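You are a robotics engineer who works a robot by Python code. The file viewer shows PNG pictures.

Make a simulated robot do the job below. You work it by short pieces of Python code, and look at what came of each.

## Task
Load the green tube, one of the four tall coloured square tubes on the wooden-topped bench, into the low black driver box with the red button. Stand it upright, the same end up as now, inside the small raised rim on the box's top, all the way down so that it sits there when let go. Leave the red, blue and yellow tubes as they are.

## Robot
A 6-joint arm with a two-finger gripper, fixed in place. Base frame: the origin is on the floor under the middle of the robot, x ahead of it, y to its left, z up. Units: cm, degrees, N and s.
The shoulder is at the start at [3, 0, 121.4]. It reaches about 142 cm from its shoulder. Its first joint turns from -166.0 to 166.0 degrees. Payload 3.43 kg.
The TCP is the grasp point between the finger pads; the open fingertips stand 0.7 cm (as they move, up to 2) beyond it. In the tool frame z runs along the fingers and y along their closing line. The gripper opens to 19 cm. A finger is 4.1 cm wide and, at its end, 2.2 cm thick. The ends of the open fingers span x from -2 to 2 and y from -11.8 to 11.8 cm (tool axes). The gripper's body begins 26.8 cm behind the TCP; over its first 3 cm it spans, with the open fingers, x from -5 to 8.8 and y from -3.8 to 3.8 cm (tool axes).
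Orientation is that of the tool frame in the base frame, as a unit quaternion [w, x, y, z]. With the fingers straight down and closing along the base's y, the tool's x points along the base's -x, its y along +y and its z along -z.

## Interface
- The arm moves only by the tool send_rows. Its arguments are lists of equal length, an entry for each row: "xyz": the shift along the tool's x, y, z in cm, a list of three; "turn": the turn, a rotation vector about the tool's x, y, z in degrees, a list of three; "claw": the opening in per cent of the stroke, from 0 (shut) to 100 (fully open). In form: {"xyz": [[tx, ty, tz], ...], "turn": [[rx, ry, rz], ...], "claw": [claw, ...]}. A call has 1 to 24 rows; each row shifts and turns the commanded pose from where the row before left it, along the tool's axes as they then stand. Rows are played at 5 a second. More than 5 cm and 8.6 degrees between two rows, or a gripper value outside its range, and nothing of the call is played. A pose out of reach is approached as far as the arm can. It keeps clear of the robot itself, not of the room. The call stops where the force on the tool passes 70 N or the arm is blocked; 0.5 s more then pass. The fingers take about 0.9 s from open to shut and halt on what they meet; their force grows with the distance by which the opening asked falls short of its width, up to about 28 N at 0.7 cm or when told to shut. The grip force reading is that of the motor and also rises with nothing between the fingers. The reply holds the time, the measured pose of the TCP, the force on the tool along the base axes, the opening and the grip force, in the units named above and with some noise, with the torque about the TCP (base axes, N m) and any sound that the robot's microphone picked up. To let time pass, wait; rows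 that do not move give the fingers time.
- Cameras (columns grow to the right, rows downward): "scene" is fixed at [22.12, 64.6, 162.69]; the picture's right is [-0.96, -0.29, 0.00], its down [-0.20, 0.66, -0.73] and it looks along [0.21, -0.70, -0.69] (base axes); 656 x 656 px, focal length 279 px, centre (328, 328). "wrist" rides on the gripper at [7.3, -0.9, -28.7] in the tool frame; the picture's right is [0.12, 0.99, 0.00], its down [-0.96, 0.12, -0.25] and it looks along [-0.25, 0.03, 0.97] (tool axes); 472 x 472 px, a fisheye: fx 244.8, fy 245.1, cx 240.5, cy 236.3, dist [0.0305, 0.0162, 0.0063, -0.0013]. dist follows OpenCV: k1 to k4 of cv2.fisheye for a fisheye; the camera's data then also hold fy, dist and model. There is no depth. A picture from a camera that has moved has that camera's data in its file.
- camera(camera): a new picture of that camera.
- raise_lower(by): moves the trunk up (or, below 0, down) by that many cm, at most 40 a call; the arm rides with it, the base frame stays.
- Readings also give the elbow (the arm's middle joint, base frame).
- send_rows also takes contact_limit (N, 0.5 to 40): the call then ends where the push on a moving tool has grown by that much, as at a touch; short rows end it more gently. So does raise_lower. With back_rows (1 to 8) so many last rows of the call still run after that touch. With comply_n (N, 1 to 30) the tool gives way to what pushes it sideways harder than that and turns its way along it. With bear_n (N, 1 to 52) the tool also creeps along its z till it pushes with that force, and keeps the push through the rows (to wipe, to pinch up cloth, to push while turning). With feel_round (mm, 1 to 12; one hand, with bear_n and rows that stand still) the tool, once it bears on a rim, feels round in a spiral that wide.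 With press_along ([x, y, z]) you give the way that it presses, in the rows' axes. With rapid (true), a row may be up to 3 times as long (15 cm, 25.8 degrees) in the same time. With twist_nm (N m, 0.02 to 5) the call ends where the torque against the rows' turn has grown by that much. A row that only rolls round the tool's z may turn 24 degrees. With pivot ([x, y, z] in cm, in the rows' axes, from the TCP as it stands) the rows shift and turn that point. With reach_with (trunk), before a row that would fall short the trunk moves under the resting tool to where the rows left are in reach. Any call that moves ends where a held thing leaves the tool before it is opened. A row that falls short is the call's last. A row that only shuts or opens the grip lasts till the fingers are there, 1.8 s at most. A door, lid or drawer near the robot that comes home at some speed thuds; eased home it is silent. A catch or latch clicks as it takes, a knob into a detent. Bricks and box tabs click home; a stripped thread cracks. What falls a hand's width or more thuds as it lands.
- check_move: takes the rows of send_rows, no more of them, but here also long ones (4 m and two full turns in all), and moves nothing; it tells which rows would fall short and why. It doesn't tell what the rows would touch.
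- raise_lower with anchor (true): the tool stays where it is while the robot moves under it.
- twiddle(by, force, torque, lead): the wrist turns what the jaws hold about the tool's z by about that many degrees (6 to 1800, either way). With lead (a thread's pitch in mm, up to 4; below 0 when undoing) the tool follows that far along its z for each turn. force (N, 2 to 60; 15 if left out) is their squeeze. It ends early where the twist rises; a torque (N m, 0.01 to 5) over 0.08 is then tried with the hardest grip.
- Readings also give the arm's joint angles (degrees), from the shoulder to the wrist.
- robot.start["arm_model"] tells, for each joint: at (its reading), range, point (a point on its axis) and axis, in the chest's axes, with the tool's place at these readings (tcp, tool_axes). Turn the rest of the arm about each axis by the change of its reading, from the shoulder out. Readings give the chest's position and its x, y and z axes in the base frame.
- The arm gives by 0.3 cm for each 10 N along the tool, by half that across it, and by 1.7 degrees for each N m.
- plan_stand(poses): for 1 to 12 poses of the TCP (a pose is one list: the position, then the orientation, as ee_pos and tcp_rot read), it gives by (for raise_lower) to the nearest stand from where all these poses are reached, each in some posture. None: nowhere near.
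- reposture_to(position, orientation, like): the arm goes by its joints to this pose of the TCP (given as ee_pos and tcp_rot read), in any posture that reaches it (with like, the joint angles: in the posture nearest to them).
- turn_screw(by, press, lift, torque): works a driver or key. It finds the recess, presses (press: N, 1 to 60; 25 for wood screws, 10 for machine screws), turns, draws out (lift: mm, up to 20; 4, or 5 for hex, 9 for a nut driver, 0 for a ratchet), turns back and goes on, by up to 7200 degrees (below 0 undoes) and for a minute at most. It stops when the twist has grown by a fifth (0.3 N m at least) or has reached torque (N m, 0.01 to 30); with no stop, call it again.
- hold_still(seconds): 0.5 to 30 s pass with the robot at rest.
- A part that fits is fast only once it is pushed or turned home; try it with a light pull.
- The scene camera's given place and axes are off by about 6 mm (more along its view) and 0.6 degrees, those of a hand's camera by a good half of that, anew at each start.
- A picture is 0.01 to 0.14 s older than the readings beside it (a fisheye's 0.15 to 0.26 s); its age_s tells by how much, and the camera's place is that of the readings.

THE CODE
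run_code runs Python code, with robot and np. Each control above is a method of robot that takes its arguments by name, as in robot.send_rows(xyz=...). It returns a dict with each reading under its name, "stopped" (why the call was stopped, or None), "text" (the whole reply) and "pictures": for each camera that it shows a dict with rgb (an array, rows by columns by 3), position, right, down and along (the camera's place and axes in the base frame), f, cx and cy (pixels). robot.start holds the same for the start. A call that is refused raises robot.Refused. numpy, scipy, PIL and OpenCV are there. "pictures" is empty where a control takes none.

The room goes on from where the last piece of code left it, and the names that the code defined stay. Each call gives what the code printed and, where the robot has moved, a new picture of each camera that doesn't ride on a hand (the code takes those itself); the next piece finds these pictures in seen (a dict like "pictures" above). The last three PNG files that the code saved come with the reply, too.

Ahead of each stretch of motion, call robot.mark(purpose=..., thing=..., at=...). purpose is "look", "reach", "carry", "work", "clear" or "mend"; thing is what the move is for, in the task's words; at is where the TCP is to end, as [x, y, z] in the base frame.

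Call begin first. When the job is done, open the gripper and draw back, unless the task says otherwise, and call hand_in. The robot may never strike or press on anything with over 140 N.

Request:
begin()

```text
The code runs in /workdir/runs/start0.
t: 0.0
ee_pos: [81.06, -1.85, 118.46]
tcp_rot: [-0.001, 0.0, 1.0, 0.0]
contact_force: [-0.4, -0.5, 0.4]
torque: [0.02, 0.0, 0.02]
finger_gap: 19.01
grasp_force: 0.0
joint angles: [1.3, 33.4, 0.0, 70.9, 0.0, 75.7, -1.3]
elbow: [38.01, -0.73, 166.33]
trunk travel left (down, up): [-19.1, 24.9]
chest position: [0.07, 0.02, 121.32]
chest axes: [[1.0, -0.0001, -0.001], [0.0001, 1.0, 0.0], [0.001, 0.0, 1.0]]
at 0 s; pictures: scene
```

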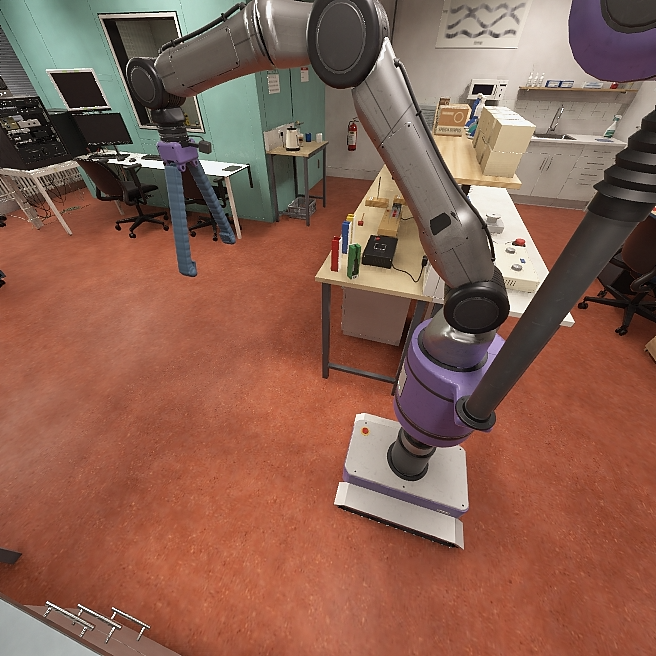

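```python
from PIL import Image
import cv2
s=robot.start
print({k:v for k,v in s.items() if k not in('pictures',)})
p=s['pictures']['scene']
print({k:v for k,v in p.items() if k!='rgb'})
im=Image.fromarray(p['rgb'])
im.crop((300,170,460,330)).resize((960,960),Image.LANCZOS).save('a.png')
w=robot.camera(camera='wrist')
pw=w['pictures']['wrist']
print({k:v for k,v in pw.items() if k!='rgb'})
Image.fromarray(pw['rgb']).save('w.png')
```

```text
{'stopped': None, 'text': 't: 0.0\nee_pos: [81.06, -1.85, 118.46]\ntcp_rot: [-0.001, 0.0, 1.0, 0.0]\ncontact_force: [-0.4, -0.5, 0.4]\ntorque: [0.02, 0.0, 0.02]\nfinger_gap: 19.01\ngrasp_force: 0.0\njoint angles: [1.3, 33.4, 0.0, 70.9, 0.0, 75.7, -1.3]\nelbow: [38.01, -0.73, 166.33]\ntrunk travel left (down, up): [-19.1, 24.9]\nchest position: [0.07, 0.02, 121.32]\nchest axes: [[1.0, -0.0001, -0.001], [0.0001, 1.0, 0.0], [0.001, 0.0, 1.0]]', 't': 0.0, 'ee_pos': [81.06, -1.85, 118.46], 'tcp_rot': [-0.001, 0.0, 1.0, 0.0], 'contact_force': [-0.4, -0.5, 0.4], 'torque': [0.02, 0.0, 0.02], 'finger_gap': 19.01, 'grasp_force': 0.0, 'joint angles': [1.3, 33.4, 0.0, 70.9, 0.0, 75.7, -1.3], 'elbow': [38.01, -0.73, 166.33], 'trunk travel left (down, up)': [-19.1, 24.9], 'chest position': [0.07, 0.02, 121.32], 'chest axes': [[1.0, -0.0001, -0.001], [0.0001, 1.0, 0.0], [0.001, 0.0, 1.0]], 'arm_model': {'at': [1.3, 33.41, 0.0, 70.9, 0.0, 75.69, -1.3], 'range': [[-164.0, 164.0], [-84.0, 118.0], [0.0, 0.0], [2.0, 147.0], [-164.0, 164.0], [-115.0, 115.0], [-172.0, 172.0]], 'point': [[2.9, 0.0, -17.65], [2.88, 0.0, 0.15], [12.28, -0.22, 14.44], [37.97, -0.8, 45.29], [52.41, -1.13, 46.26], [80.75, -1.78, 39.07], [80.75, -1.78, 32.07]], 'axis': [[0.001, 0.0, -1.0], [0.0227, 0.9997, 0.0], [0.0, 0.0, 0.0], [0.0227, 0.9997, 0.0], [0.969, -0.022, -0.2462],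 [0.0227, 0.9997, 0.0], [0.001, 0.0, -1.0]], 'slides': [False, False, False, False, False, False, False], 'tcp': [80.79, -1.78, -2.43], 'tool_axes': [[-1.0, 0.0, -0.001], [0.0, 1.0, 0.0], [0.001, 0.0, -1.0]]}}
{'position': array([ 22.12,  64.6 , 162.69]), 'right': array([-0.9577, -0.2878,  0.    ]), 'down': array([-0.1975,  0.6571, -0.7274]), 'along': array([ 0.2093, -0.6967, -0.6862]), 'f': 279.2, 'cx': 328.0, 'cy': 328.0, 'age_s': 0.028}
{'position': array([ 73.84,  -2.56, 147.18]), 'right': array([-0.1183,  0.993 , -0.0018]), 'down': array([0.9624, 0.115 , 0.2458]), 'along': array([ 0.2442,  0.0274, -0.9693]), 'f': 244.8, 'cx': 240.5, 'cy': 236.3, 'fy': 245.1, 'dist': array([ 0.0305,  0.0162,  0.0063, -0.0013]), 'model': 'fisheye', 'age_s': 0.24}
at 0 s; pictures: a.png, w.png
```

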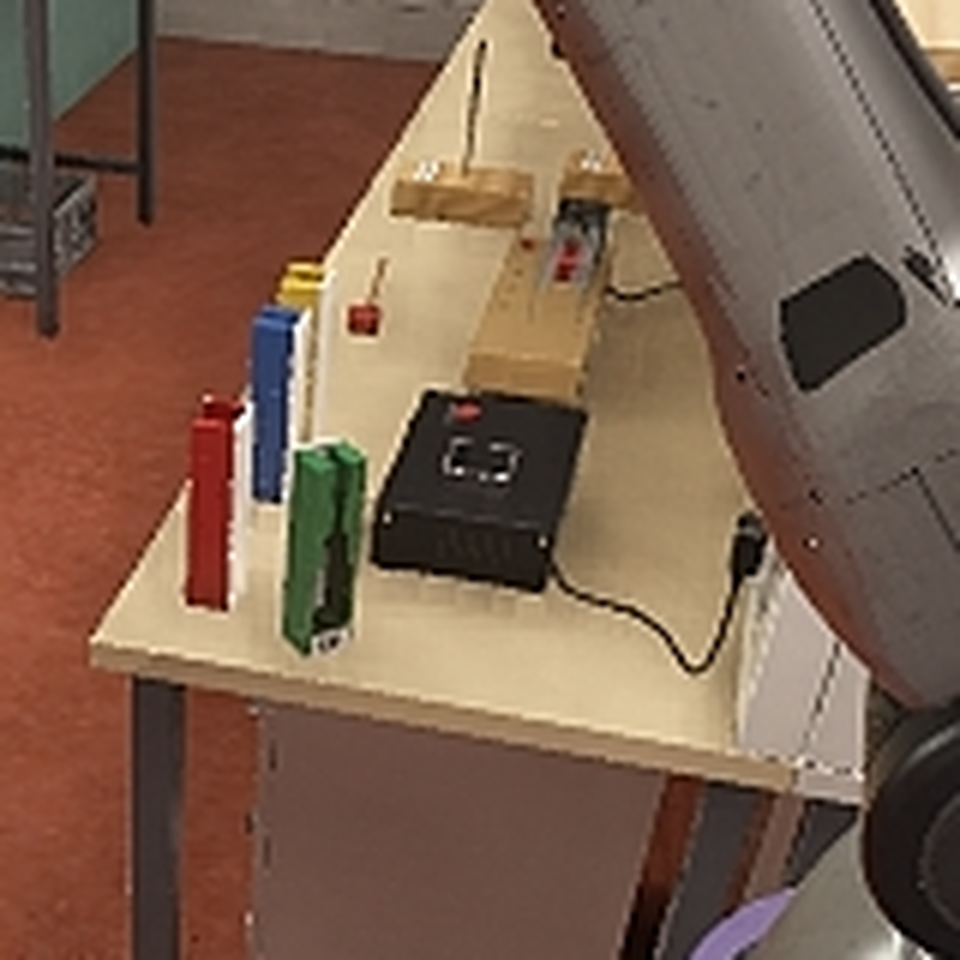

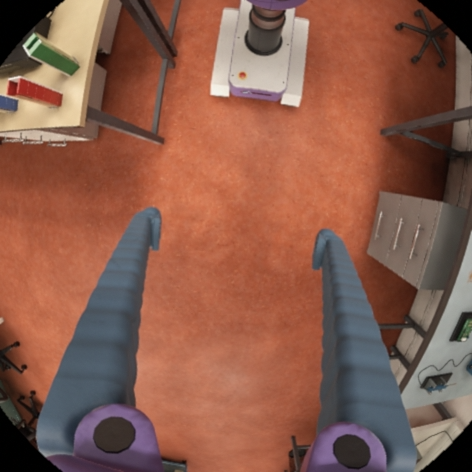

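```python
from scipy.spatial.transform import Rotation as R
np.set_printoptions(precision=3,suppress=True)
def ray(p,u,v):
    if p.get('model')=='fisheye':
        K=np.array([[p['f'],0,p['cx']],[0,p['fy'],p['cy']],[0,0,1.]])
        x=(u-p['cx'])/p['f'];y=(v-p['cy'])/p['fy'];rd=np.hypot(x,y);th=rd;k=p['dist']
        for i in range(30):
            f=th*(1+k[0]*th**2+k[1]*th**4+k[2]*th**6+k[3]*th**8)-rd
            df=1+3*k[0]*th**2+5*k[1]*th**4+7*k[2]*th**6+9*k[3]*th**8
            th-=f/df
        c=np.array([np.sin(th)*x/max(rd,1e-9),np.sin(th)*y/max(rd,1e-9),np.cos(th)])
    else:
        c=np.array([(u-p['cx'])/p['f'],(v-p['cy'])/p['f'],1])
    d=c[0]*p['right']+c[1]*p['down']+c[2]*p['along']
    return np.array(p['position'],float),d/np.linalg.norm(d)
def proj(p,X):
    d=np.array(X,float)-p['position']
    x,y,z=d@p['right'],d@p['down'],d@p['along']
    if p.get('model')=='fisheye':
        r=np.hypot(x,y);th=np.arctan2(r,z);k=p['dist']
        rd=th*(1+k[0]*th**2+k[1]*th**4+k[2]*th**6+k[3]*th**8)
        return np.stack([p['cx']+p['f']*rd*x/r,p['cy']+p['fy']*rd*y/r],-1)
    return np.stack([p['cx']+p['f']*x/z,p['cy']+p['f']*y/z],-1)
def onz(p,u,v,z):
    o,d=ray(p,u,v);return o+d*(z-o[2])/d[2]
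def tri(*obs):
    A=np.zeros((3,3));b=np.zeros(3)
    for p,u,v in obs:
        o,d=ray(p,u,v);M=np.eye(3)-np.outer(d,d);A+=M;b+=M@o
    X=np.linalg.solve(A,b)
    return X,[np.round(proj(p,X)-[u,v],1) for p,u,v in obs]
def crop(p,box,name,sc=None,interp=Image.BICUBIC):
    x0,y0,x1,y1=box
    sc=sc or 960//max(x1-x0,y1-y0)
    Image.fromarray(p['rgb']).crop(box).resize(((x1-x0)*sc,(y1-y0)*sc),interp).save(name)
    return sc
S0=p;W0=pw
print(crop(W0,(0,20,120,140),'w.png'))
print(crop(S0,(320,205,400,285),'a.png'))
```

```text
8
12
at 0 s; pictures: w.png, a.png
```

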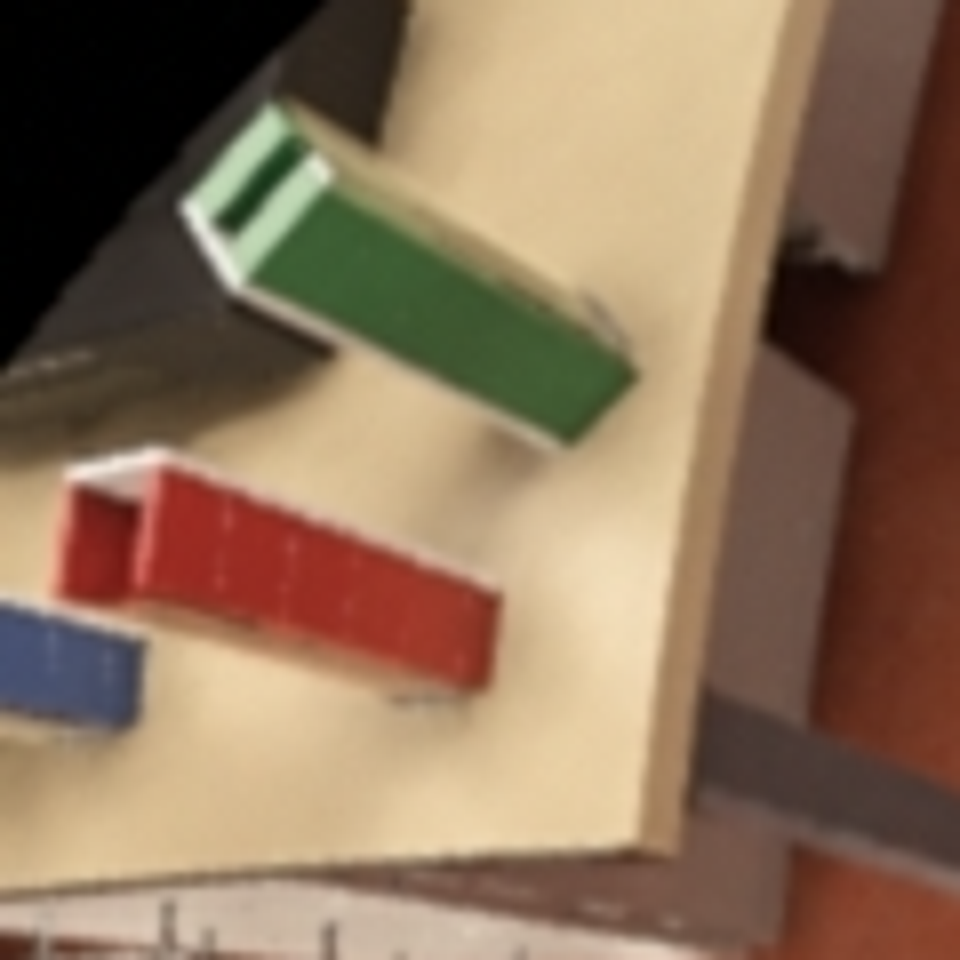

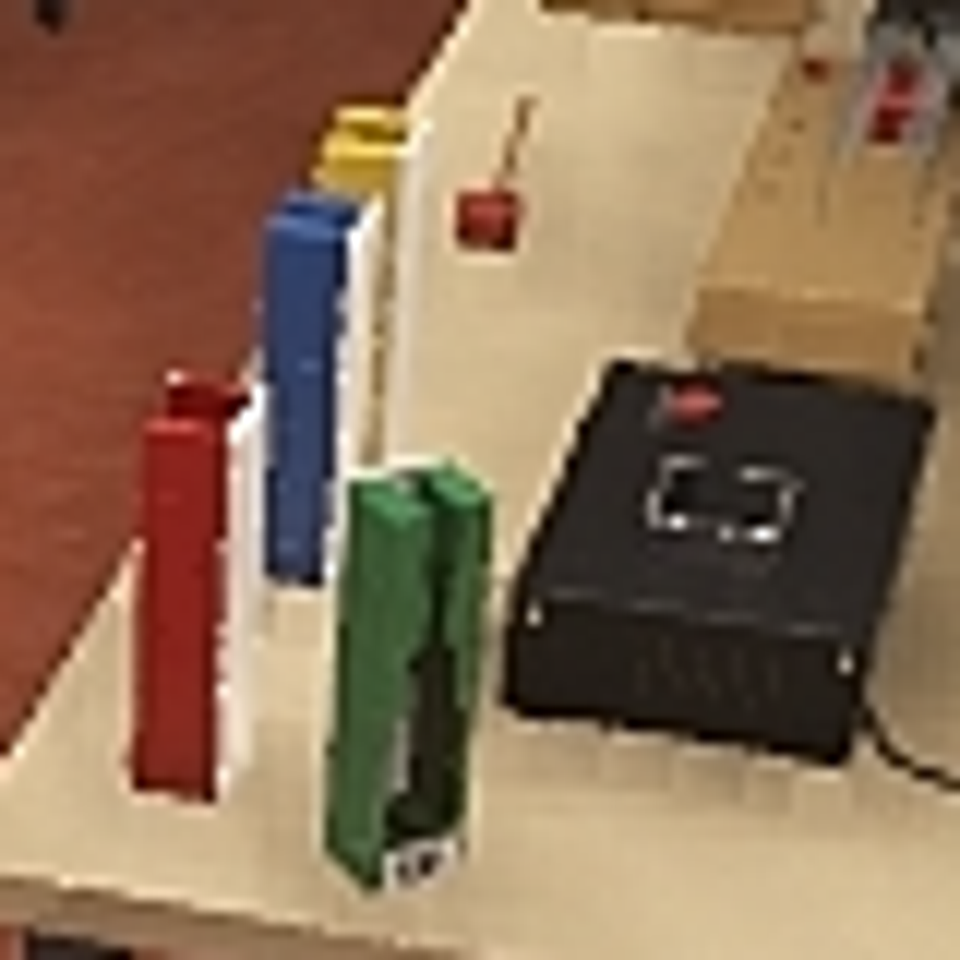

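```python
def sw(X,Y): return (W0,X/8-.5,20+Y/8-.5)
def ss(X,Y): return (S0,320+X/12-.5,205+Y/12-.5)
print('bench corner',tri(sw(640,848),(S0,300+92/6-.5,170+640/6-.5)))
print('green bot front',tri(sw(638,375),ss(368,893)))
print('green bot back',tri(sw(568,448),ss(322,850)))
print('green top front',tri(sw(333,178),ss(397,522)))
print('green top back',tri(sw(238,290),ss(345,485)))
print('green top front2',tri(sw(278,103),ss(492,497)))
print('green top back2',tri(sw(183,208),ss(445,462)))
print('red bot',tri(sw(485,692),ss(132,790)))
print('red top',tri(sw(143,597),ss(143,432)))
```

```text
bench corner (array([ 63.054, -49.594,  84.948]), [array([1.2, 1. ]), array([ 0.7, -0.6])])
green bot front (array([ 45.263, -52.365,  85.162]), [array([1.7, 1.4]), array([ 0.8, -1. ])])
green bot back (array([ 47.871, -55.007,  85.193]), [array([1.8, 1.4]), array([ 0.9, -1.1])])
green top front (array([ 45.117, -51.844, 102.073]), [array([1.6, 1.2]), array([ 0.6, -0.9])])
green top back (array([ 47.941, -55.428, 101.564]), [array([2. , 1.4]), array([ 0.7, -1.1])])
green top front2 (array([ 42.077, -54.928, 102.085]), [array([1.7, 1.2]), array([ 0.6, -1. ])])
green top back2 (array([ 44.655, -58.743, 101.503]), [array([2.3, 1.5]), array([ 0.7, -1.3])])
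red bot (array([ 56.98 , -57.525,  84.996]), [array([1.8, 1.4]), array([ 0.9, -1. ])])
red top (array([ 57.035, -58.304, 101.057]), [array([1.7, 1.1]), array([ 0.6, -0.9])])
at 0 s; pictures: none, as the robot has not moved
```

```python
for n,(X,Y) in dict(bl=(503,705),br=(850,768)).items():
    print(n,onz(*ss(X,Y),85.5))
for z in(90,91,92):
  print(z)
  for n,(X,Y) in dict(tl=(515,588),tr=(865,637),fl=(612,362),fr=(938,398),rim=(722,497),btn=(693,403),r1=(650,525),r2=(778,540),r3=(797,475),r4=(668,458)).items():
    print(' ',n,onz(*ss(X,Y),z))
for n,(X,Y) in dict(blue=(315,215),yellow=(370,135),red=(200,400),green=(420,490)).items():
    print(n,onz(*ss(X,Y),102))
crop(S0,(340,80,600,340),'a.png',4)
```

```text
bl [ 43.073 -67.186  85.5  ]
br [ 27.58  -66.328  85.5  ]
90
  tl [ 43.382 -69.451  90.   ]
  tr [ 28.05  -69.572  90.   ]
  fl [ 43.374 -92.937  90.   ]
  fr [ 27.639 -93.582  90.   ]
  rim [ 35.992 -80.541  90.   ]
  btn [ 38.842 -89.659  90.   ]
  r1 [ 38.692 -76.923  90.   ]
  r2 [ 32.925 -77.181  90.   ]
  r3 [ 33.002 -83.696  90.   ]
  r4 [ 39.024 -83.662  90.   ]
91
  tl [ 43.09  -67.607  91.   ]
  tr [ 27.968 -67.726  91.   ]
  fl [ 43.081 -90.769  91.   ]
  fr [ 27.563 -91.406  91.   ]
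  rim [ 35.801 -78.544  91.   ]
  btn [ 38.612 -87.537  91.   ]
  r1 [ 38.464 -74.976  91.   ]
  r2 [ 32.776 -75.231  91.   ]
  r3 [ 32.852 -81.656  91.   ]
  r4 [ 38.791 -81.622  91.   ]
92
  tl [ 42.797 -65.763  92.   ]
  tr [ 27.886 -65.88   92.   ]
  fl [ 42.789 -88.602  92.   ]
  fr [ 27.487 -89.23   92.   ]
  rim [ 35.61  -76.547  92.   ]
  btn [ 38.382 -85.415  92.   ]
  r1 [ 38.236 -73.029  92.   ]
  r2 [ 32.627 -73.28   92.   ]
  r3 [ 32.703 -79.616  92.   ]
  r4 [ 38.559 -79.582  92.   ]
blue [ 55.054 -77.63  102.   ]
yellow [ 54.811 -87.05  102.   ]
red [ 55.077 -58.763 102.   ]
green [ 44.92  -53.804 102.   ]
at 0 s; pictures: a.png
```

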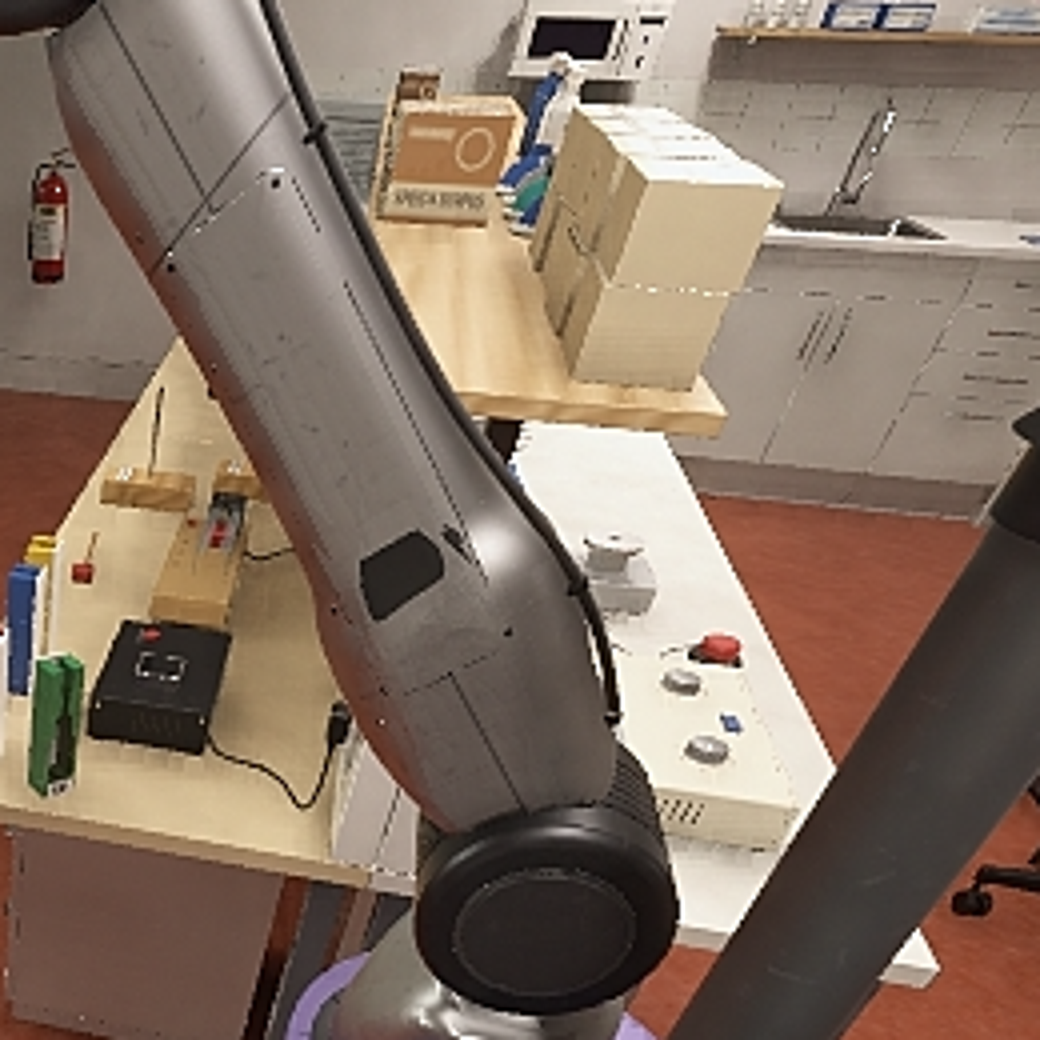

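```python
def ony(p,u,v,y):
    o,d=ray(p,u,v);return o+d*(y-o[1])/d[1]
for y in(-50,-55,-60):
    a=ony(S0,521,183,y);print(y,a,'far-left',onz(S0,433,134,a[2]),'post',ony(S0,466,190,y))
print(onz(S0,432,297,85.3))
def Rq(q): return R.from_quat([q[1],q[2],q[3],q[0]])
def qR(r):
    q=r.as_quat();return [q[3],q[0],q[1],q[2]]
def down(yaw): # yaw = azimuth of the tool's y
    a=np.radians(yaw);y=np.array([np.cos(a),np.sin(a),0]);z=np.array([0,0,-1.]);return R.from_matrix(np.stack([np.cross(y,z),y,z],1))
last=robot.start
def rows_from(poses,claws,p0=None,r0=None):
    p=np.array(last['ee_pos']) if p0 is None else np.array(p0);r=Rq(last['tcp_rot']) if r0 is None else r0
    xyz=[];turn=[]
    for P,Q in poses:
        xyz.append([float(v) for v in r.inv().apply(np.array(P)-p)]);turn.append([float(v) for v in (r.inv()*Q).as_rotvec(degrees=True)]);p=np.array(P);r=Q
    return dict(xyz=xyz,turn=turn,claw=[float(c) for c in claws])
def ease(n,a=0.25):
    t=(np.arange(n)+.5)/n;v=np.minimum(1,np.minimum(t,1-t)/a+0.1);return np.cumsum(v)/v.sum()
def path(P,Q,n,c0,c1,via=None):
    p0=np.array(last['ee_pos']);r0=Rq(last['tcp_rot']);P=np.array(P,float);rv=(r0.inv()*Q).as_rotvec()
    ctrl=[p0]+[np.array(v,float) for v in (via or [])]+[P]
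    def bez(t):
        c=list(ctrl)
        while len(c)>1: c=[a*(1-t)+b*t for a,b in zip(c[:-1],c[1:])]
        return c[0]
    T=np.linspace(0,1,400);B=np.array([bez(t) for t in T]);L=np.r_[0,np.cumsum(np.linalg.norm(np.diff(B,axis=0),axis=1))]+T*1e-6
    e=ease(n)
    poses=[(bez(np.interp(s*L[-1],L,T)),r0*R.from_rotvec(rv*s)) for s in e]
    return rows_from(poses,[c0+(c1-c0)*s for s in e])
rows=path([45,-55.2,113],down(42),18,100,50,via=[[70,-36,119]])
print(np.linalg.norm(rows['xyz'],axis=1).max())
print(robot.check_move(**rows)['text'])
print(robot.plan_stand(poses=[[45,-55.2,98]+qR(down(42)),[35.8,-78.5,112]+qR(down(0)),[35.8,-78.5,103]+qR(down(0))]))
```

```text
-50 [-10.322 -50.    134.114] far-left [  19.965 -134.82   134.114] post [  5.729 -50.    130.521]
-55 [-11.737 -55.    132.867] far-left [  19.871 -143.521  132.867] post [  5.014 -55.    129.117]
-60 [-13.153 -60.    131.62 ] far-left [  19.776 -152.222  131.62 ] post [  4.299 -60.    127.714]
[  6.077 -47.485  85.3  ]
4.580224854772856
every row is in reach
{'stopped': None, 'text': 'by: 20.0', 'by': 20.0, 'pictures': {}}
at 0 s; pictures: scene
```

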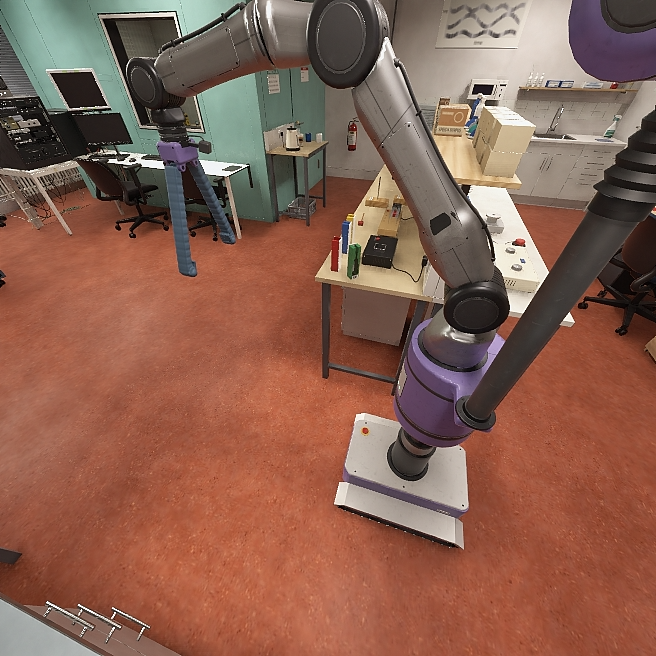

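```python
for P,y in [([45,-55.2,113],42),([45,-55.2,98],42),([35.8,-78.5,112],0),([35.8,-78.5,103],0),([35.8,-78.5,103],90),([35.8,-78.5,103],-90)]:
    print(P,y,robot.plan_stand(poses=[P+[float(v) for v in qR(down(y))]])['text'], '|', robot.check_move(**rows_from([(P,down(y))],[50]))['text'])
am=robot.start['arm_model']
from scipy.optimize import least_squares
def fk(q):
    pts=np.array(am['point']+[am['tcp']],float);ax=np.array(am['axis'],float);T=np.array(am['tool_axes'],float)
    for i in range(7):
        if i==2: continue
        r=R.from_rotvec(ax[i]/np.linalg.norm(ax[i])*np.radians(q[i]-am['at'][i]))
        pts[i+1:]=r.apply(pts[i+1:]-pts[i])+pts[i]
        if i<6: ax[i+1:]=r.apply(ax[i+1:])
        T=r.apply(T)
    return pts,T
def ik(P,Q,dz=0):
    c=np.array([0.07,0.02,121.32+dz])
    def f(q):
        pts,T=fk(q);return np.r_[pts[-1]+c-P,30*(T-Q.as_matrix().T).ravel(),q[2]]
    s=least_squares(f,[50,33,0,70,0,75,0]);return s.x,fk(s.x)[0]+c
for dz in(0,20):
  for P,y in [([45,-55.2,98],42),([35.8,-78.5,103],0)]:
    q,pts=ik(np.array(P),down(y),dz);print(dz,q);print(pts[[3,4,5]])
```

```text
[45, -55.2, 113] 42 by: 0.0 | every row is in reach
[45, -55.2, 98] 42 by: 0.0 | every row is in reach
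[35.8, -78.5, 112] 0 by: 20.0 | every row is in reach
[35.8, -78.5, 103] 0 by: 20.0 | every row is in reach
[35.8, -78.5, 103] 90 by: 20.0 | every row is in reach
[35.8, -78.5, 103] -90 by: 20.0 | every row is in reach
0 [ 52.69   33.876   0.    100.456  -0.064  45.702  -4.646]
[[ 24.427 -28.224 166.309]
 [ 32.302 -38.553 159.917]
 [ 45.001 -55.201 139.5  ]]
0 [67.274 45.855 -0.    68.283 -0.058 65.884 22.749]
[[ 19.925 -40.599 157.958]
 [ 25.486 -53.878 156.44 ]
 [ 35.803 -78.501 144.5  ]]
20 [ 52.703  48.725  -0.    104.18   -0.1    27.13   -4.614]
[[ 30.672 -36.422 175.719]
 [ 36.903 -44.593 165.523]
 [ 45.001 -55.201 139.5  ]]
20 [67.287 56.152 -0.    75.176 -0.07  48.694 22.76 ]
[[ 22.168 -45.962 169.502]
 [ 27.308 -58.234 163.796]
 [ 35.803 -78.501 144.5  ]]
at 0 s; pictures: scene
```

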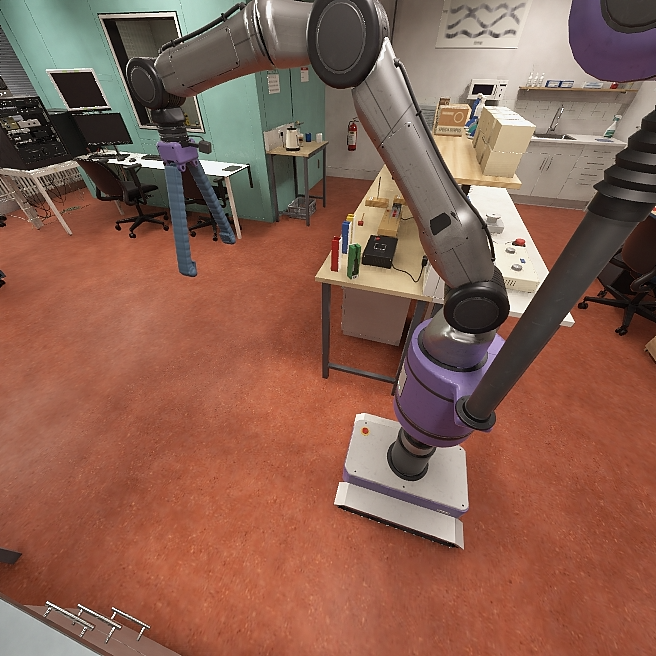

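```python
for P,y in [([35.8,78.5,103],180),([86,0,103],90),([60,-60,103],45),([50,-70,103],0),([45,-78.5,103],0),([40,-78.5,103],0),([38,-78.5,103],0),([35.8,-70,103],0),([35.8,-78.5,125],0),([30,-78.5,103],0)]:
    print(P,y,robot.plan_stand(poses=[P+[float(v) for v in qR(down(y))]])['text'])
print(proj(S0,[[20,-48,134],[20,-48,160],[20,-80,134],[20,-80,160]]))
crop(S0,(390,70,530,210),'a.png')
```

```text
[35.8, 78.5, 103] 180 by: 20.0
[86, 0, 103] 90 by: 20.0
[60, -60, 103] 45 by: 20.0
[50, -70, 103] 0 by: 20.0
[45, -78.5, 103] 0 by: 20.0
[40, -78.5, 103] 0 by: 20.0
[38, -78.5, 103] 0 by: 20.0
[35.8, -70, 103] 0 by: 0.0
[35.8, -78.5, 125] 0 by: 20.0
[30, -78.5, 103] 0 by: 20.0
[[426.419 177.38 ]
 [448.409  77.599]
 [429.562 156.438]
 [447.301  74.777]]
at 0 s; pictures: scene, a.png
```

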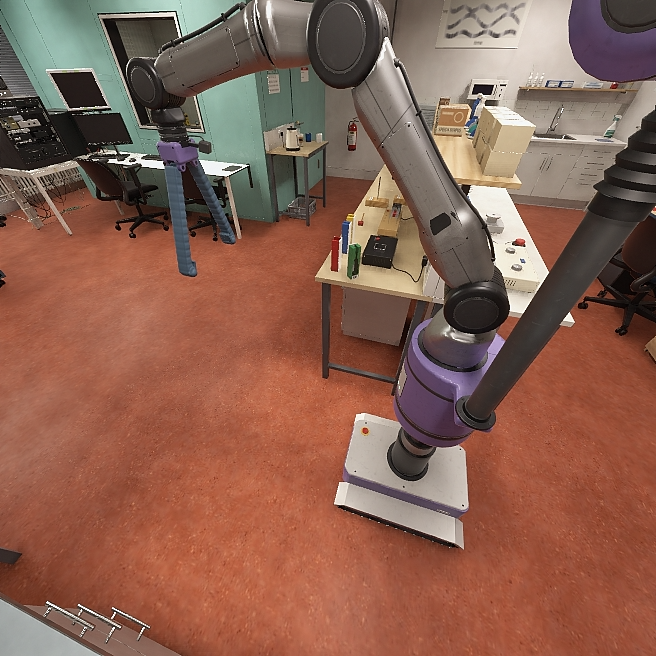

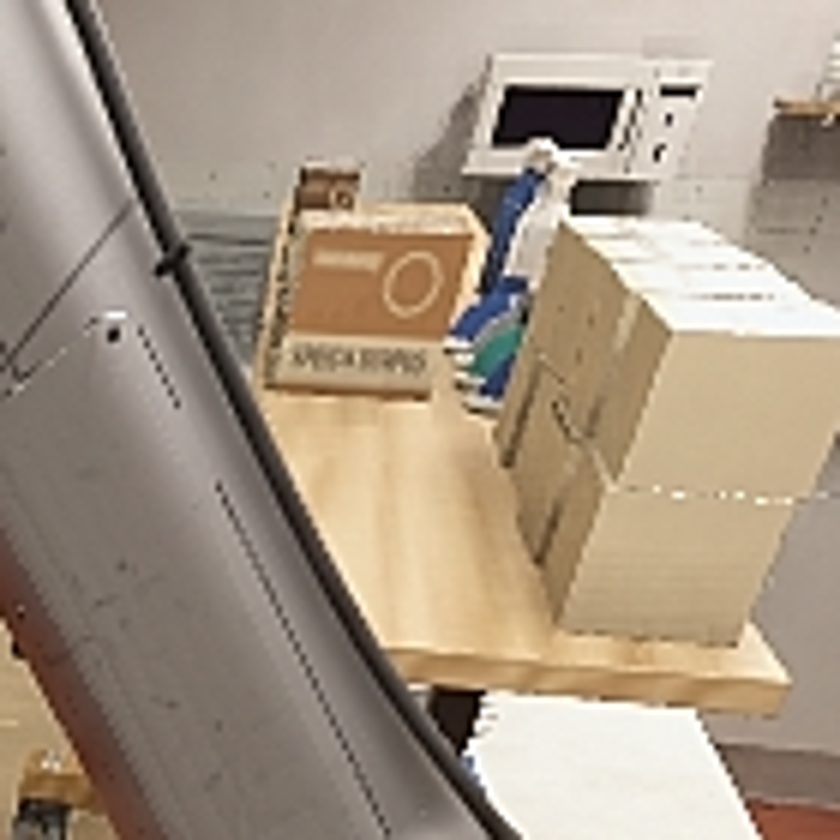

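```python
robot.mark(purpose='reach',thing='green tube',at=[45,-55.2,98.5])
rows=path([45,-55.2,110],down(42),19,100,50,via=[[72,-32,120],[46,-54.5,119]])
print(np.linalg.norm(rows['xyz'],axis=1).max())
if np.linalg.norm(rows['xyz'],axis=1).max()>5: rows=path([45,-55.2,110],down(42),22,100,50,via=[[72,-32,120],[46,-54.5,119]])
last=robot.send_rows(**rows);print(last['text'])
import time
def wpic():
    time.sleep(0.4)
    return robot.camera(camera='wrist')['pictures']['wrist']
W1=wpic();L1=last;crop(W1,(0,0,472,472),'w.png',2)
```

```text
4.470889322018913
t: 5.0
ee_pos: [45.05, -55.22, 110.28]
tcp_rot: [0.001, 0.405, 0.914, 0.0]
contact_force: [-0.4, 0.5, -0.4]
torque: [-0.01, 0.01, 0.01]
finger_gap: 9.61
grasp_force: 0.1
joint angles: [52.7, 27.1, 0.0, 93.7, 0.1, 59.1, -5.0]
elbow: [21.26, -23.72, 170.2]
joints allow a turn about the tool's z of: [170.0, -160.0]
trunk travel left (down, up): [-19.1, 24.9]
chest position: [0.17, -0.06, 121.19]
chest axes: [[1.0, 0.0, -0.0005], [0.0, 1.0, 0.0002], [0.0005, -0.0002, 1.0]]
at 5 s; pictures: scene, w.png
```

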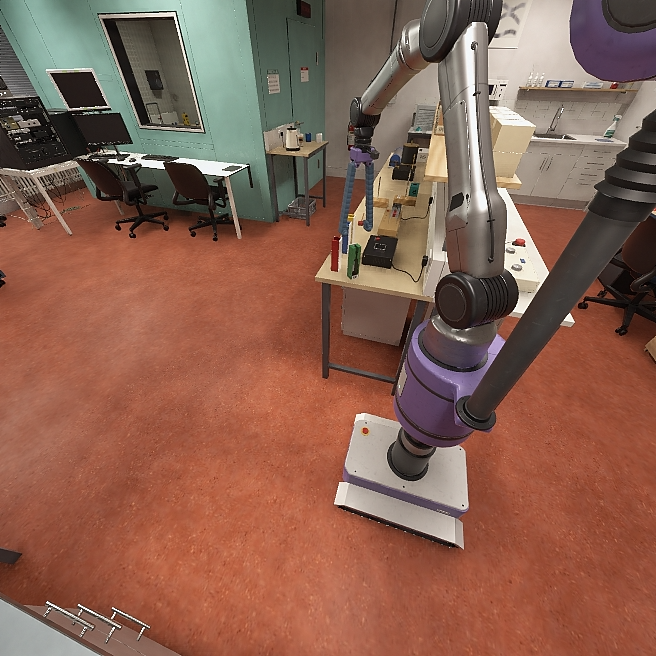

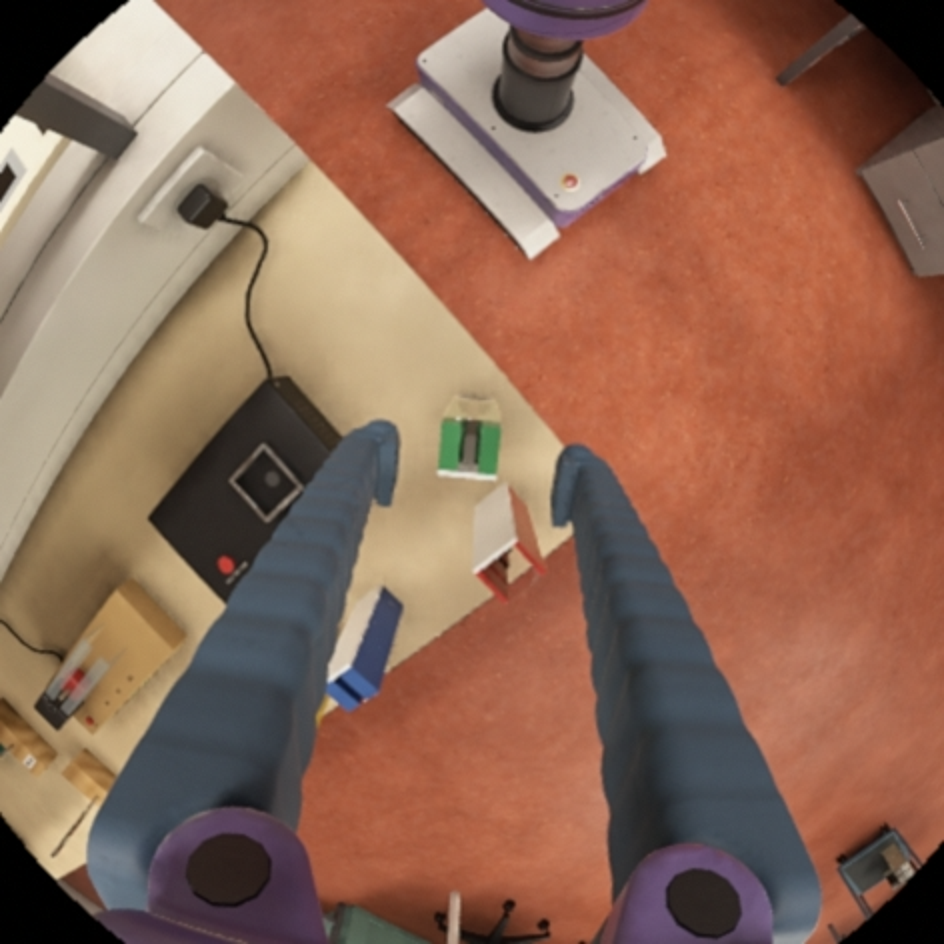

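```python
def wavg(n=6,cam='wrist'):
    ps=[robot.camera(camera=cam)['pictures'][cam] for i in range(n)]
    o=dict(ps[-1]);o['rgb']=np.mean([q['rgb'] for q in ps],0).round().astype(np.uint8)
    for k in('position','right','down','along'): o[k]=np.mean([q[k] for q in ps],0)
    print('pos',[q['position'] for q in ps][::2])
    return o
W1=wavg();S1=wavg(cam='scene')
print(robot.camera(camera='wrist')['text'])
crop(W1,(205,190,265,250),'w.png',16)
crop(W1,(104,212,164,272),'w2.png',16)
crop(S1,(330,200,400,285),'a.png',12)
```

```text
pos [array([ 39.59, -50.13, 138.82]), array([ 39.59, -50.13, 138.82]), array([ 39.59, -50.13, 138.82])]
pos [array([ 22.12,  64.6 , 162.69]), array([ 22.12,  64.6 , 162.69]), array([ 22.12,  64.6 , 162.69])]
taken
at 5 s; pictures: w.png, w2.png, a.png
```

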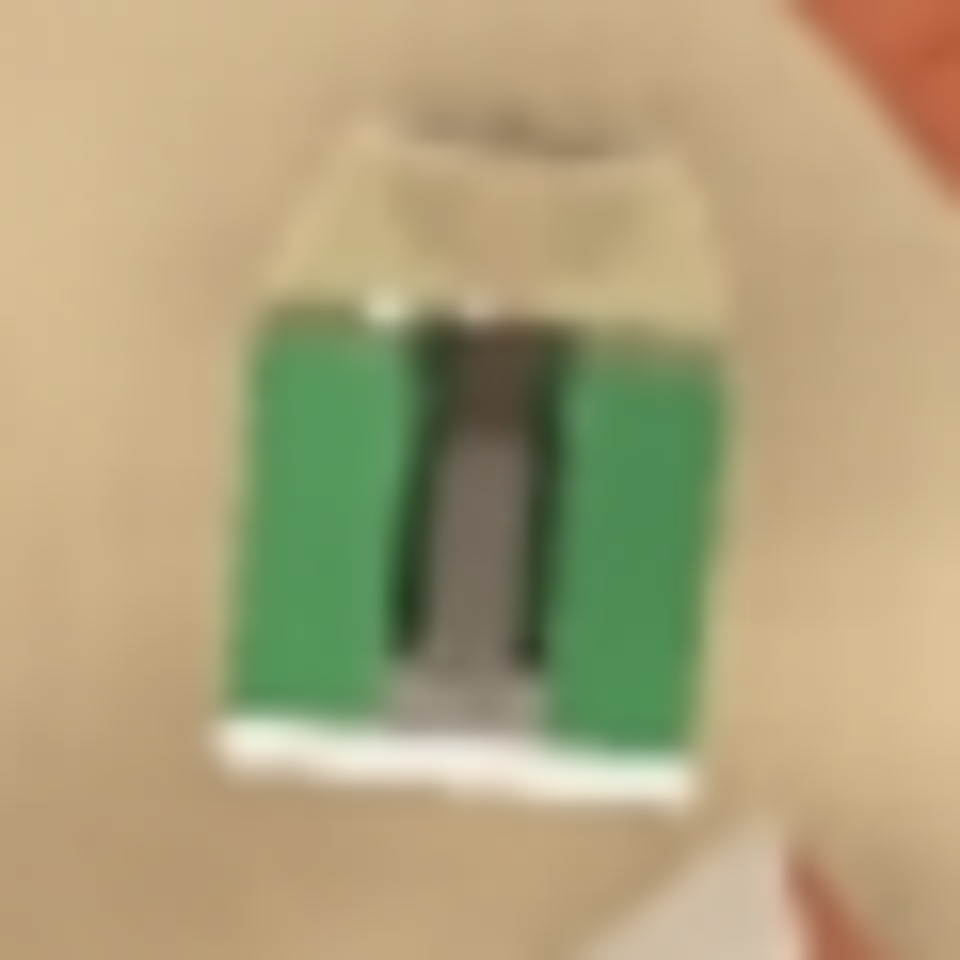

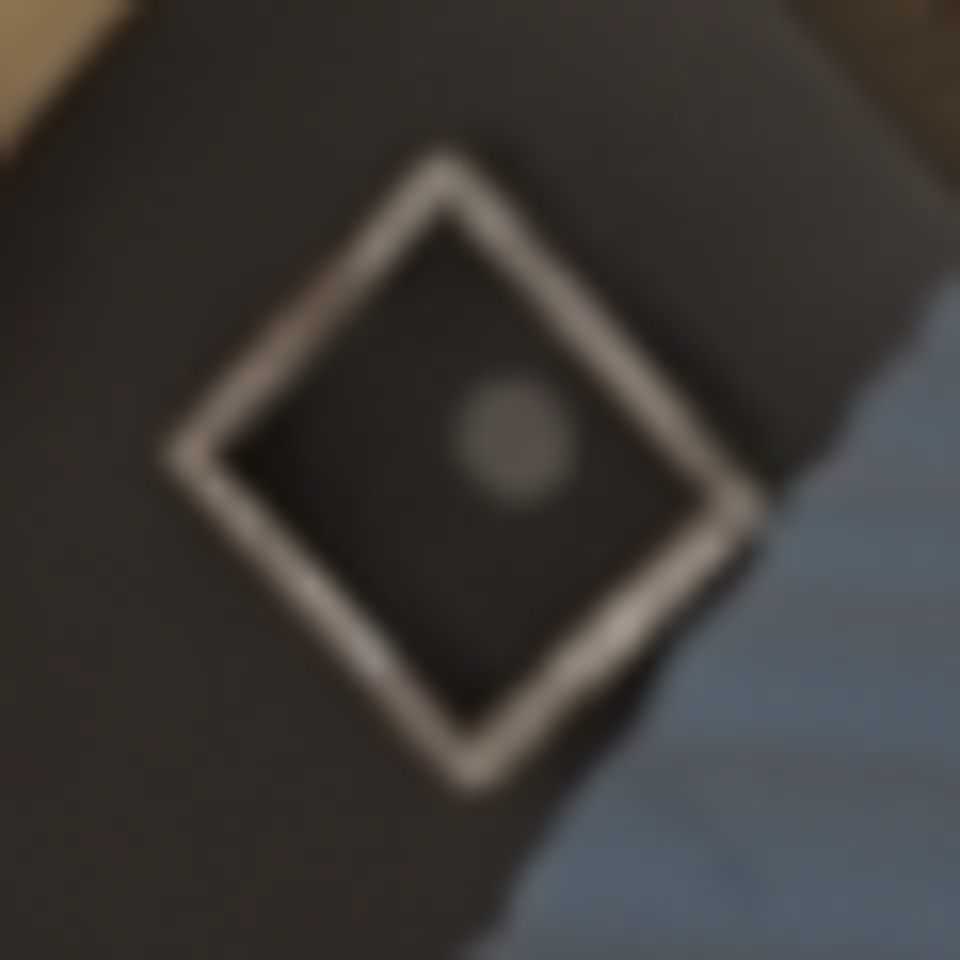

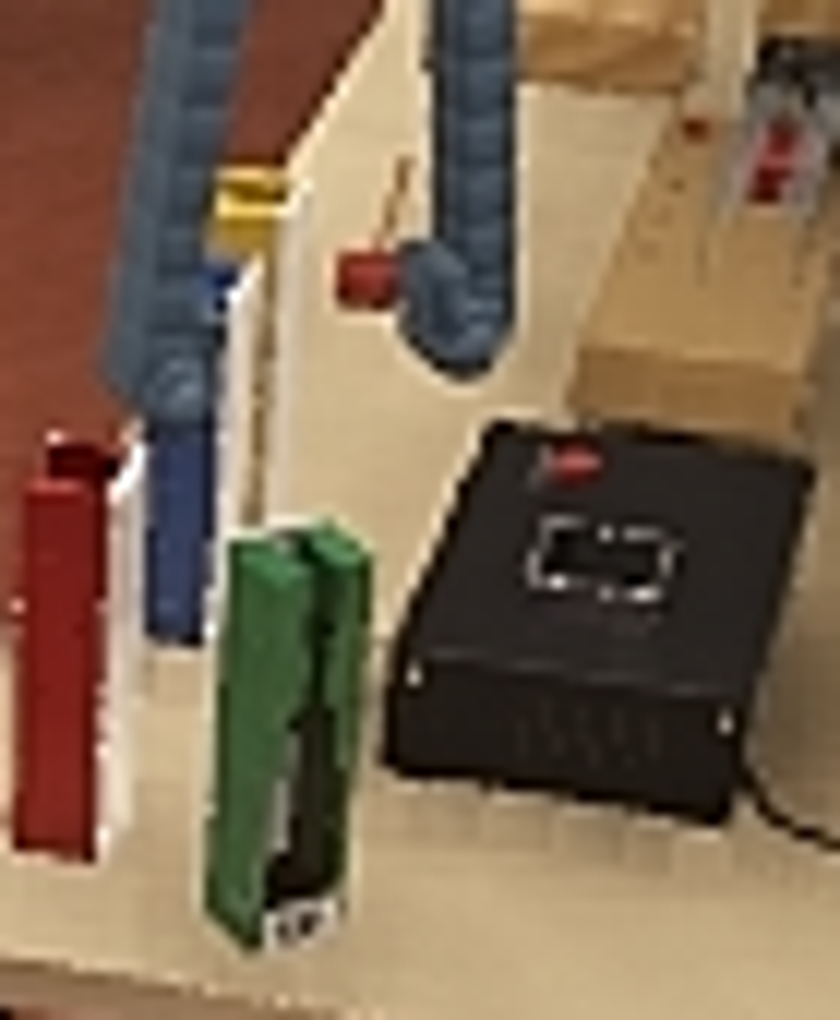

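```python
def g1(X,Y): return (W1,205+X/16-.5,190+Y/16-.5)
def r1(X,Y): return (W1,104+X/16-.5,212+Y/16-.5)
G={'front':(g1(735,335),sw(333,172),ss(397,522)),'back':(g1(693,808),sw(238,290),ss(345,485)),'front2':(g1(255,300),sw(283,100),ss(492,497)),'back2':(g1(212,768),sw(183,208),ss(445,462))}
for k,o in G.items():
    print(k,tri(*o[:2]),tri(o[0],o[2]),onz(*o[0],101.5))
print('bottom',tri(g1(685,158),sw(638,370)),onz(*g1(685,158),85),onz(*g1(358,132),85))
print('bench corner')
Rm={'a':(r1(445,175),ss(778,540)),'b':(r1(745,510),ss(650,525)),'c':(r1(472,772),ss(668,458)),'d':(r1(185,455),ss(797,475))}
for k,o in Rm.items(): print(k,tri(*o),onz(*o[0],91.5))
print(onz(*r1(515,440),90.5))
for u,v in[(275,380),(149,518),(224,603)]: print(onz(W1,u/2-.5,v/2-.5,90.5))
print(onz(W1,289/2-.5,377/2-.5,85))
```

```text
front (array([ 44.604, -52.444, 102.201]), [array([-0. , -0.3]), array([-0.1,  0.2])]) (array([ 45.126, -52.495, 101.213]), [array([1.7, 1.5]), array([0.8, 0.2])]) [ 44.74  -52.518 101.5  ]
back (array([ 47.826, -55.721, 102.113]), [array([-0. , -0.7]), array([-0.3,  0.3])]) (array([ 48.301, -56.011, 100.635]), [array([0.2, 0.2]), array([0.1, 0. ])]) [ 48.05  -55.882 101.5  ]
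front2 (array([ 41.418, -55.704, 101.895]), [array([-0. , -0.1]), array([-0.1,  0.1])]) (array([ 41.95 , -55.758, 101.147]), [array([2.4, 2. ]), array([1. , 0.1])]) [ 41.455 -55.777 101.5  ]
back2 (array([ 44.503, -59.017, 102.12 ]), [array([-0. , -0.3]), array([-0.2,  0.2])]) (array([ 44.921, -59.443, 100.443]), [array([0.7, 0.6]), array([0.3, 0.1])]) [ 44.629 -59.202 101.5  ]
bottom (array([ 44.728, -52.538,  85.767]), [array([0. , 0.6]), array([ 0.3, -0.3])]) [ 44.695 -52.494  85.   ] [ 41.473 -55.651  85.   ]
bench corner
a (array([ 32.155, -72.702,  92.46 ]), [array([1.8, 1.1]), array([ 0.9, -0.2])]) [ 31.55  -73.322  91.5  ]
b (array([ 37.877, -72.97 ,  92.11 ]), [array([1.4, 1. ]), array([ 0.7, -0. ])]) [ 37.503 -73.356  91.5  ]
c (array([ 37.929, -78.274,  92.765]), [array([1.9, 1.2]), array([ 0.9, -0.1])]) [ 37.396 -79.191  91.5  ]
d (array([ 32.18 , -78.147,  92.89 ]), [array([1.8, 1. ]), array([ 0.8, -0.2])]) [ 31.514 -79.169  91.5  ]
[ 34.572 -75.71   90.5  ]
[ 27.385 -67.835  90.5  ]
[ 26.596 -92.492  90.5  ]
[ 40.572 -92.91   90.5  ]
[ 26.968 -68.325  85.   ]
at 5 s; pictures: none, as the robot has not moved
```

```python
def overlay(p,box,name,lines,sc=None):
    x0,y0,x1,y1=box;sc=sc or 960//max(x1-x0,y1-y0)
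    im=np.array(Image.fromarray(p['rgb']).crop(box).resize(((x1-x0)*sc,(y1-y0)*sc),Image.BICUBIC))
    for L,c in lines:
        uv=(proj(p,np.array(L))+.5-[x0,y0])*sc
        cv2.polylines(im,[uv.round().astype(np.int32)],True,c,1,cv2.LINE_AA)
    Image.fromarray(im).save(name)
Q=Rq(last['tcp_rot']);P=np.array(last['ee_pos'])
print(Q.inv().apply(W1['position']-P), Rq(robot.start['tcp_rot']).inv().apply(W0['position']-robot.start['ee_pos']))
P=W1['position']-Q.apply([7.28,-0.85,-28.7]);print(P)
ls=[]
for s_ in(-1,1):
    ls.append(([P+Q.apply([x,s_*4.78,z]) for x,z in[(-2,-1.7),(2,-1.7),(2,1.7),(-2,1.7)]],(255,255,0)))
    ls.append(([P+Q.apply([2.05*np.cos(a),s_*4.78,2.05*np.sin(a)]) for a in np.linspace(0,6.28,30)],(255,0,0)))
overlay(W1,(170,180,310,290),'w.png',ls,7)
```

```text
[  7.386  -0.602 -28.554] [  7.277  -0.71  -28.706]
[ 45.163 -54.975 110.134]
at 5 s; pictures: w.png
```

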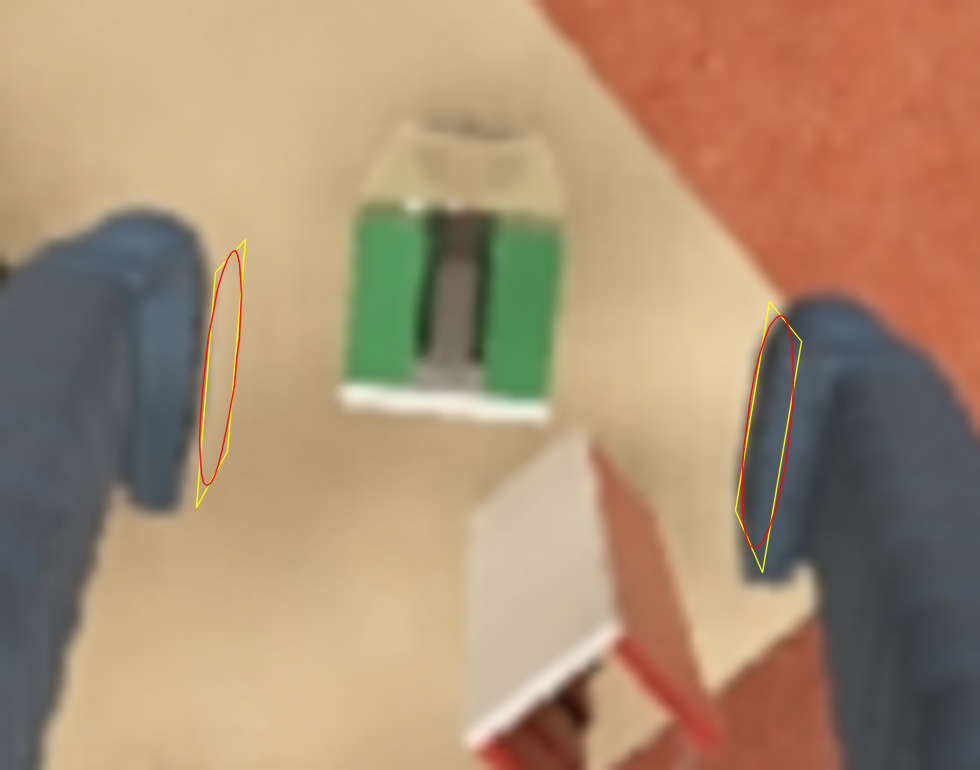

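```python
P=np.array(last['ee_pos'])+[-0.28,-0.49,0];P[2]=97.6
robot.mark(purpose='reach',thing='green tube',at=[float(v) for v in P])
rows=path(P,down(44.6),8,50,40,via=[[P[0],P[1],106]])
last=robot.send_rows(**rows);print(last['text'])
W2=wpic();L2=last;crop(W2,(170,170,310,290),'w.png',7)
```

```text
t: 7.0
ee_pos: [44.73, -55.49, 97.59]
tcp_rot: [-0.001, 0.387, 0.922, 0.002]
contact_force: [-0.6, -1.0, -0.6]
torque: [0.0, -0.01, 0.01]
finger_gap: 7.63
grasp_force: 0.1
joint angles: [53.3, 34.1, 0.0, 100.5, 0.3, 45.6, -7.9]
elbow: [24.5, -28.55, 166.1]
joints allow a turn about the tool's z of: [180.0, -160.0]
trunk travel left (down, up): [-19.1, 24.9]
chest position: [0.19, -0.05, 121.19]
chest axes: [[1.0, 0.0, -0.0006], [0.0, 1.0, 0.0], [0.0006, 0.0, 1.0]]
at 7 s; pictures: scene, w.png
```

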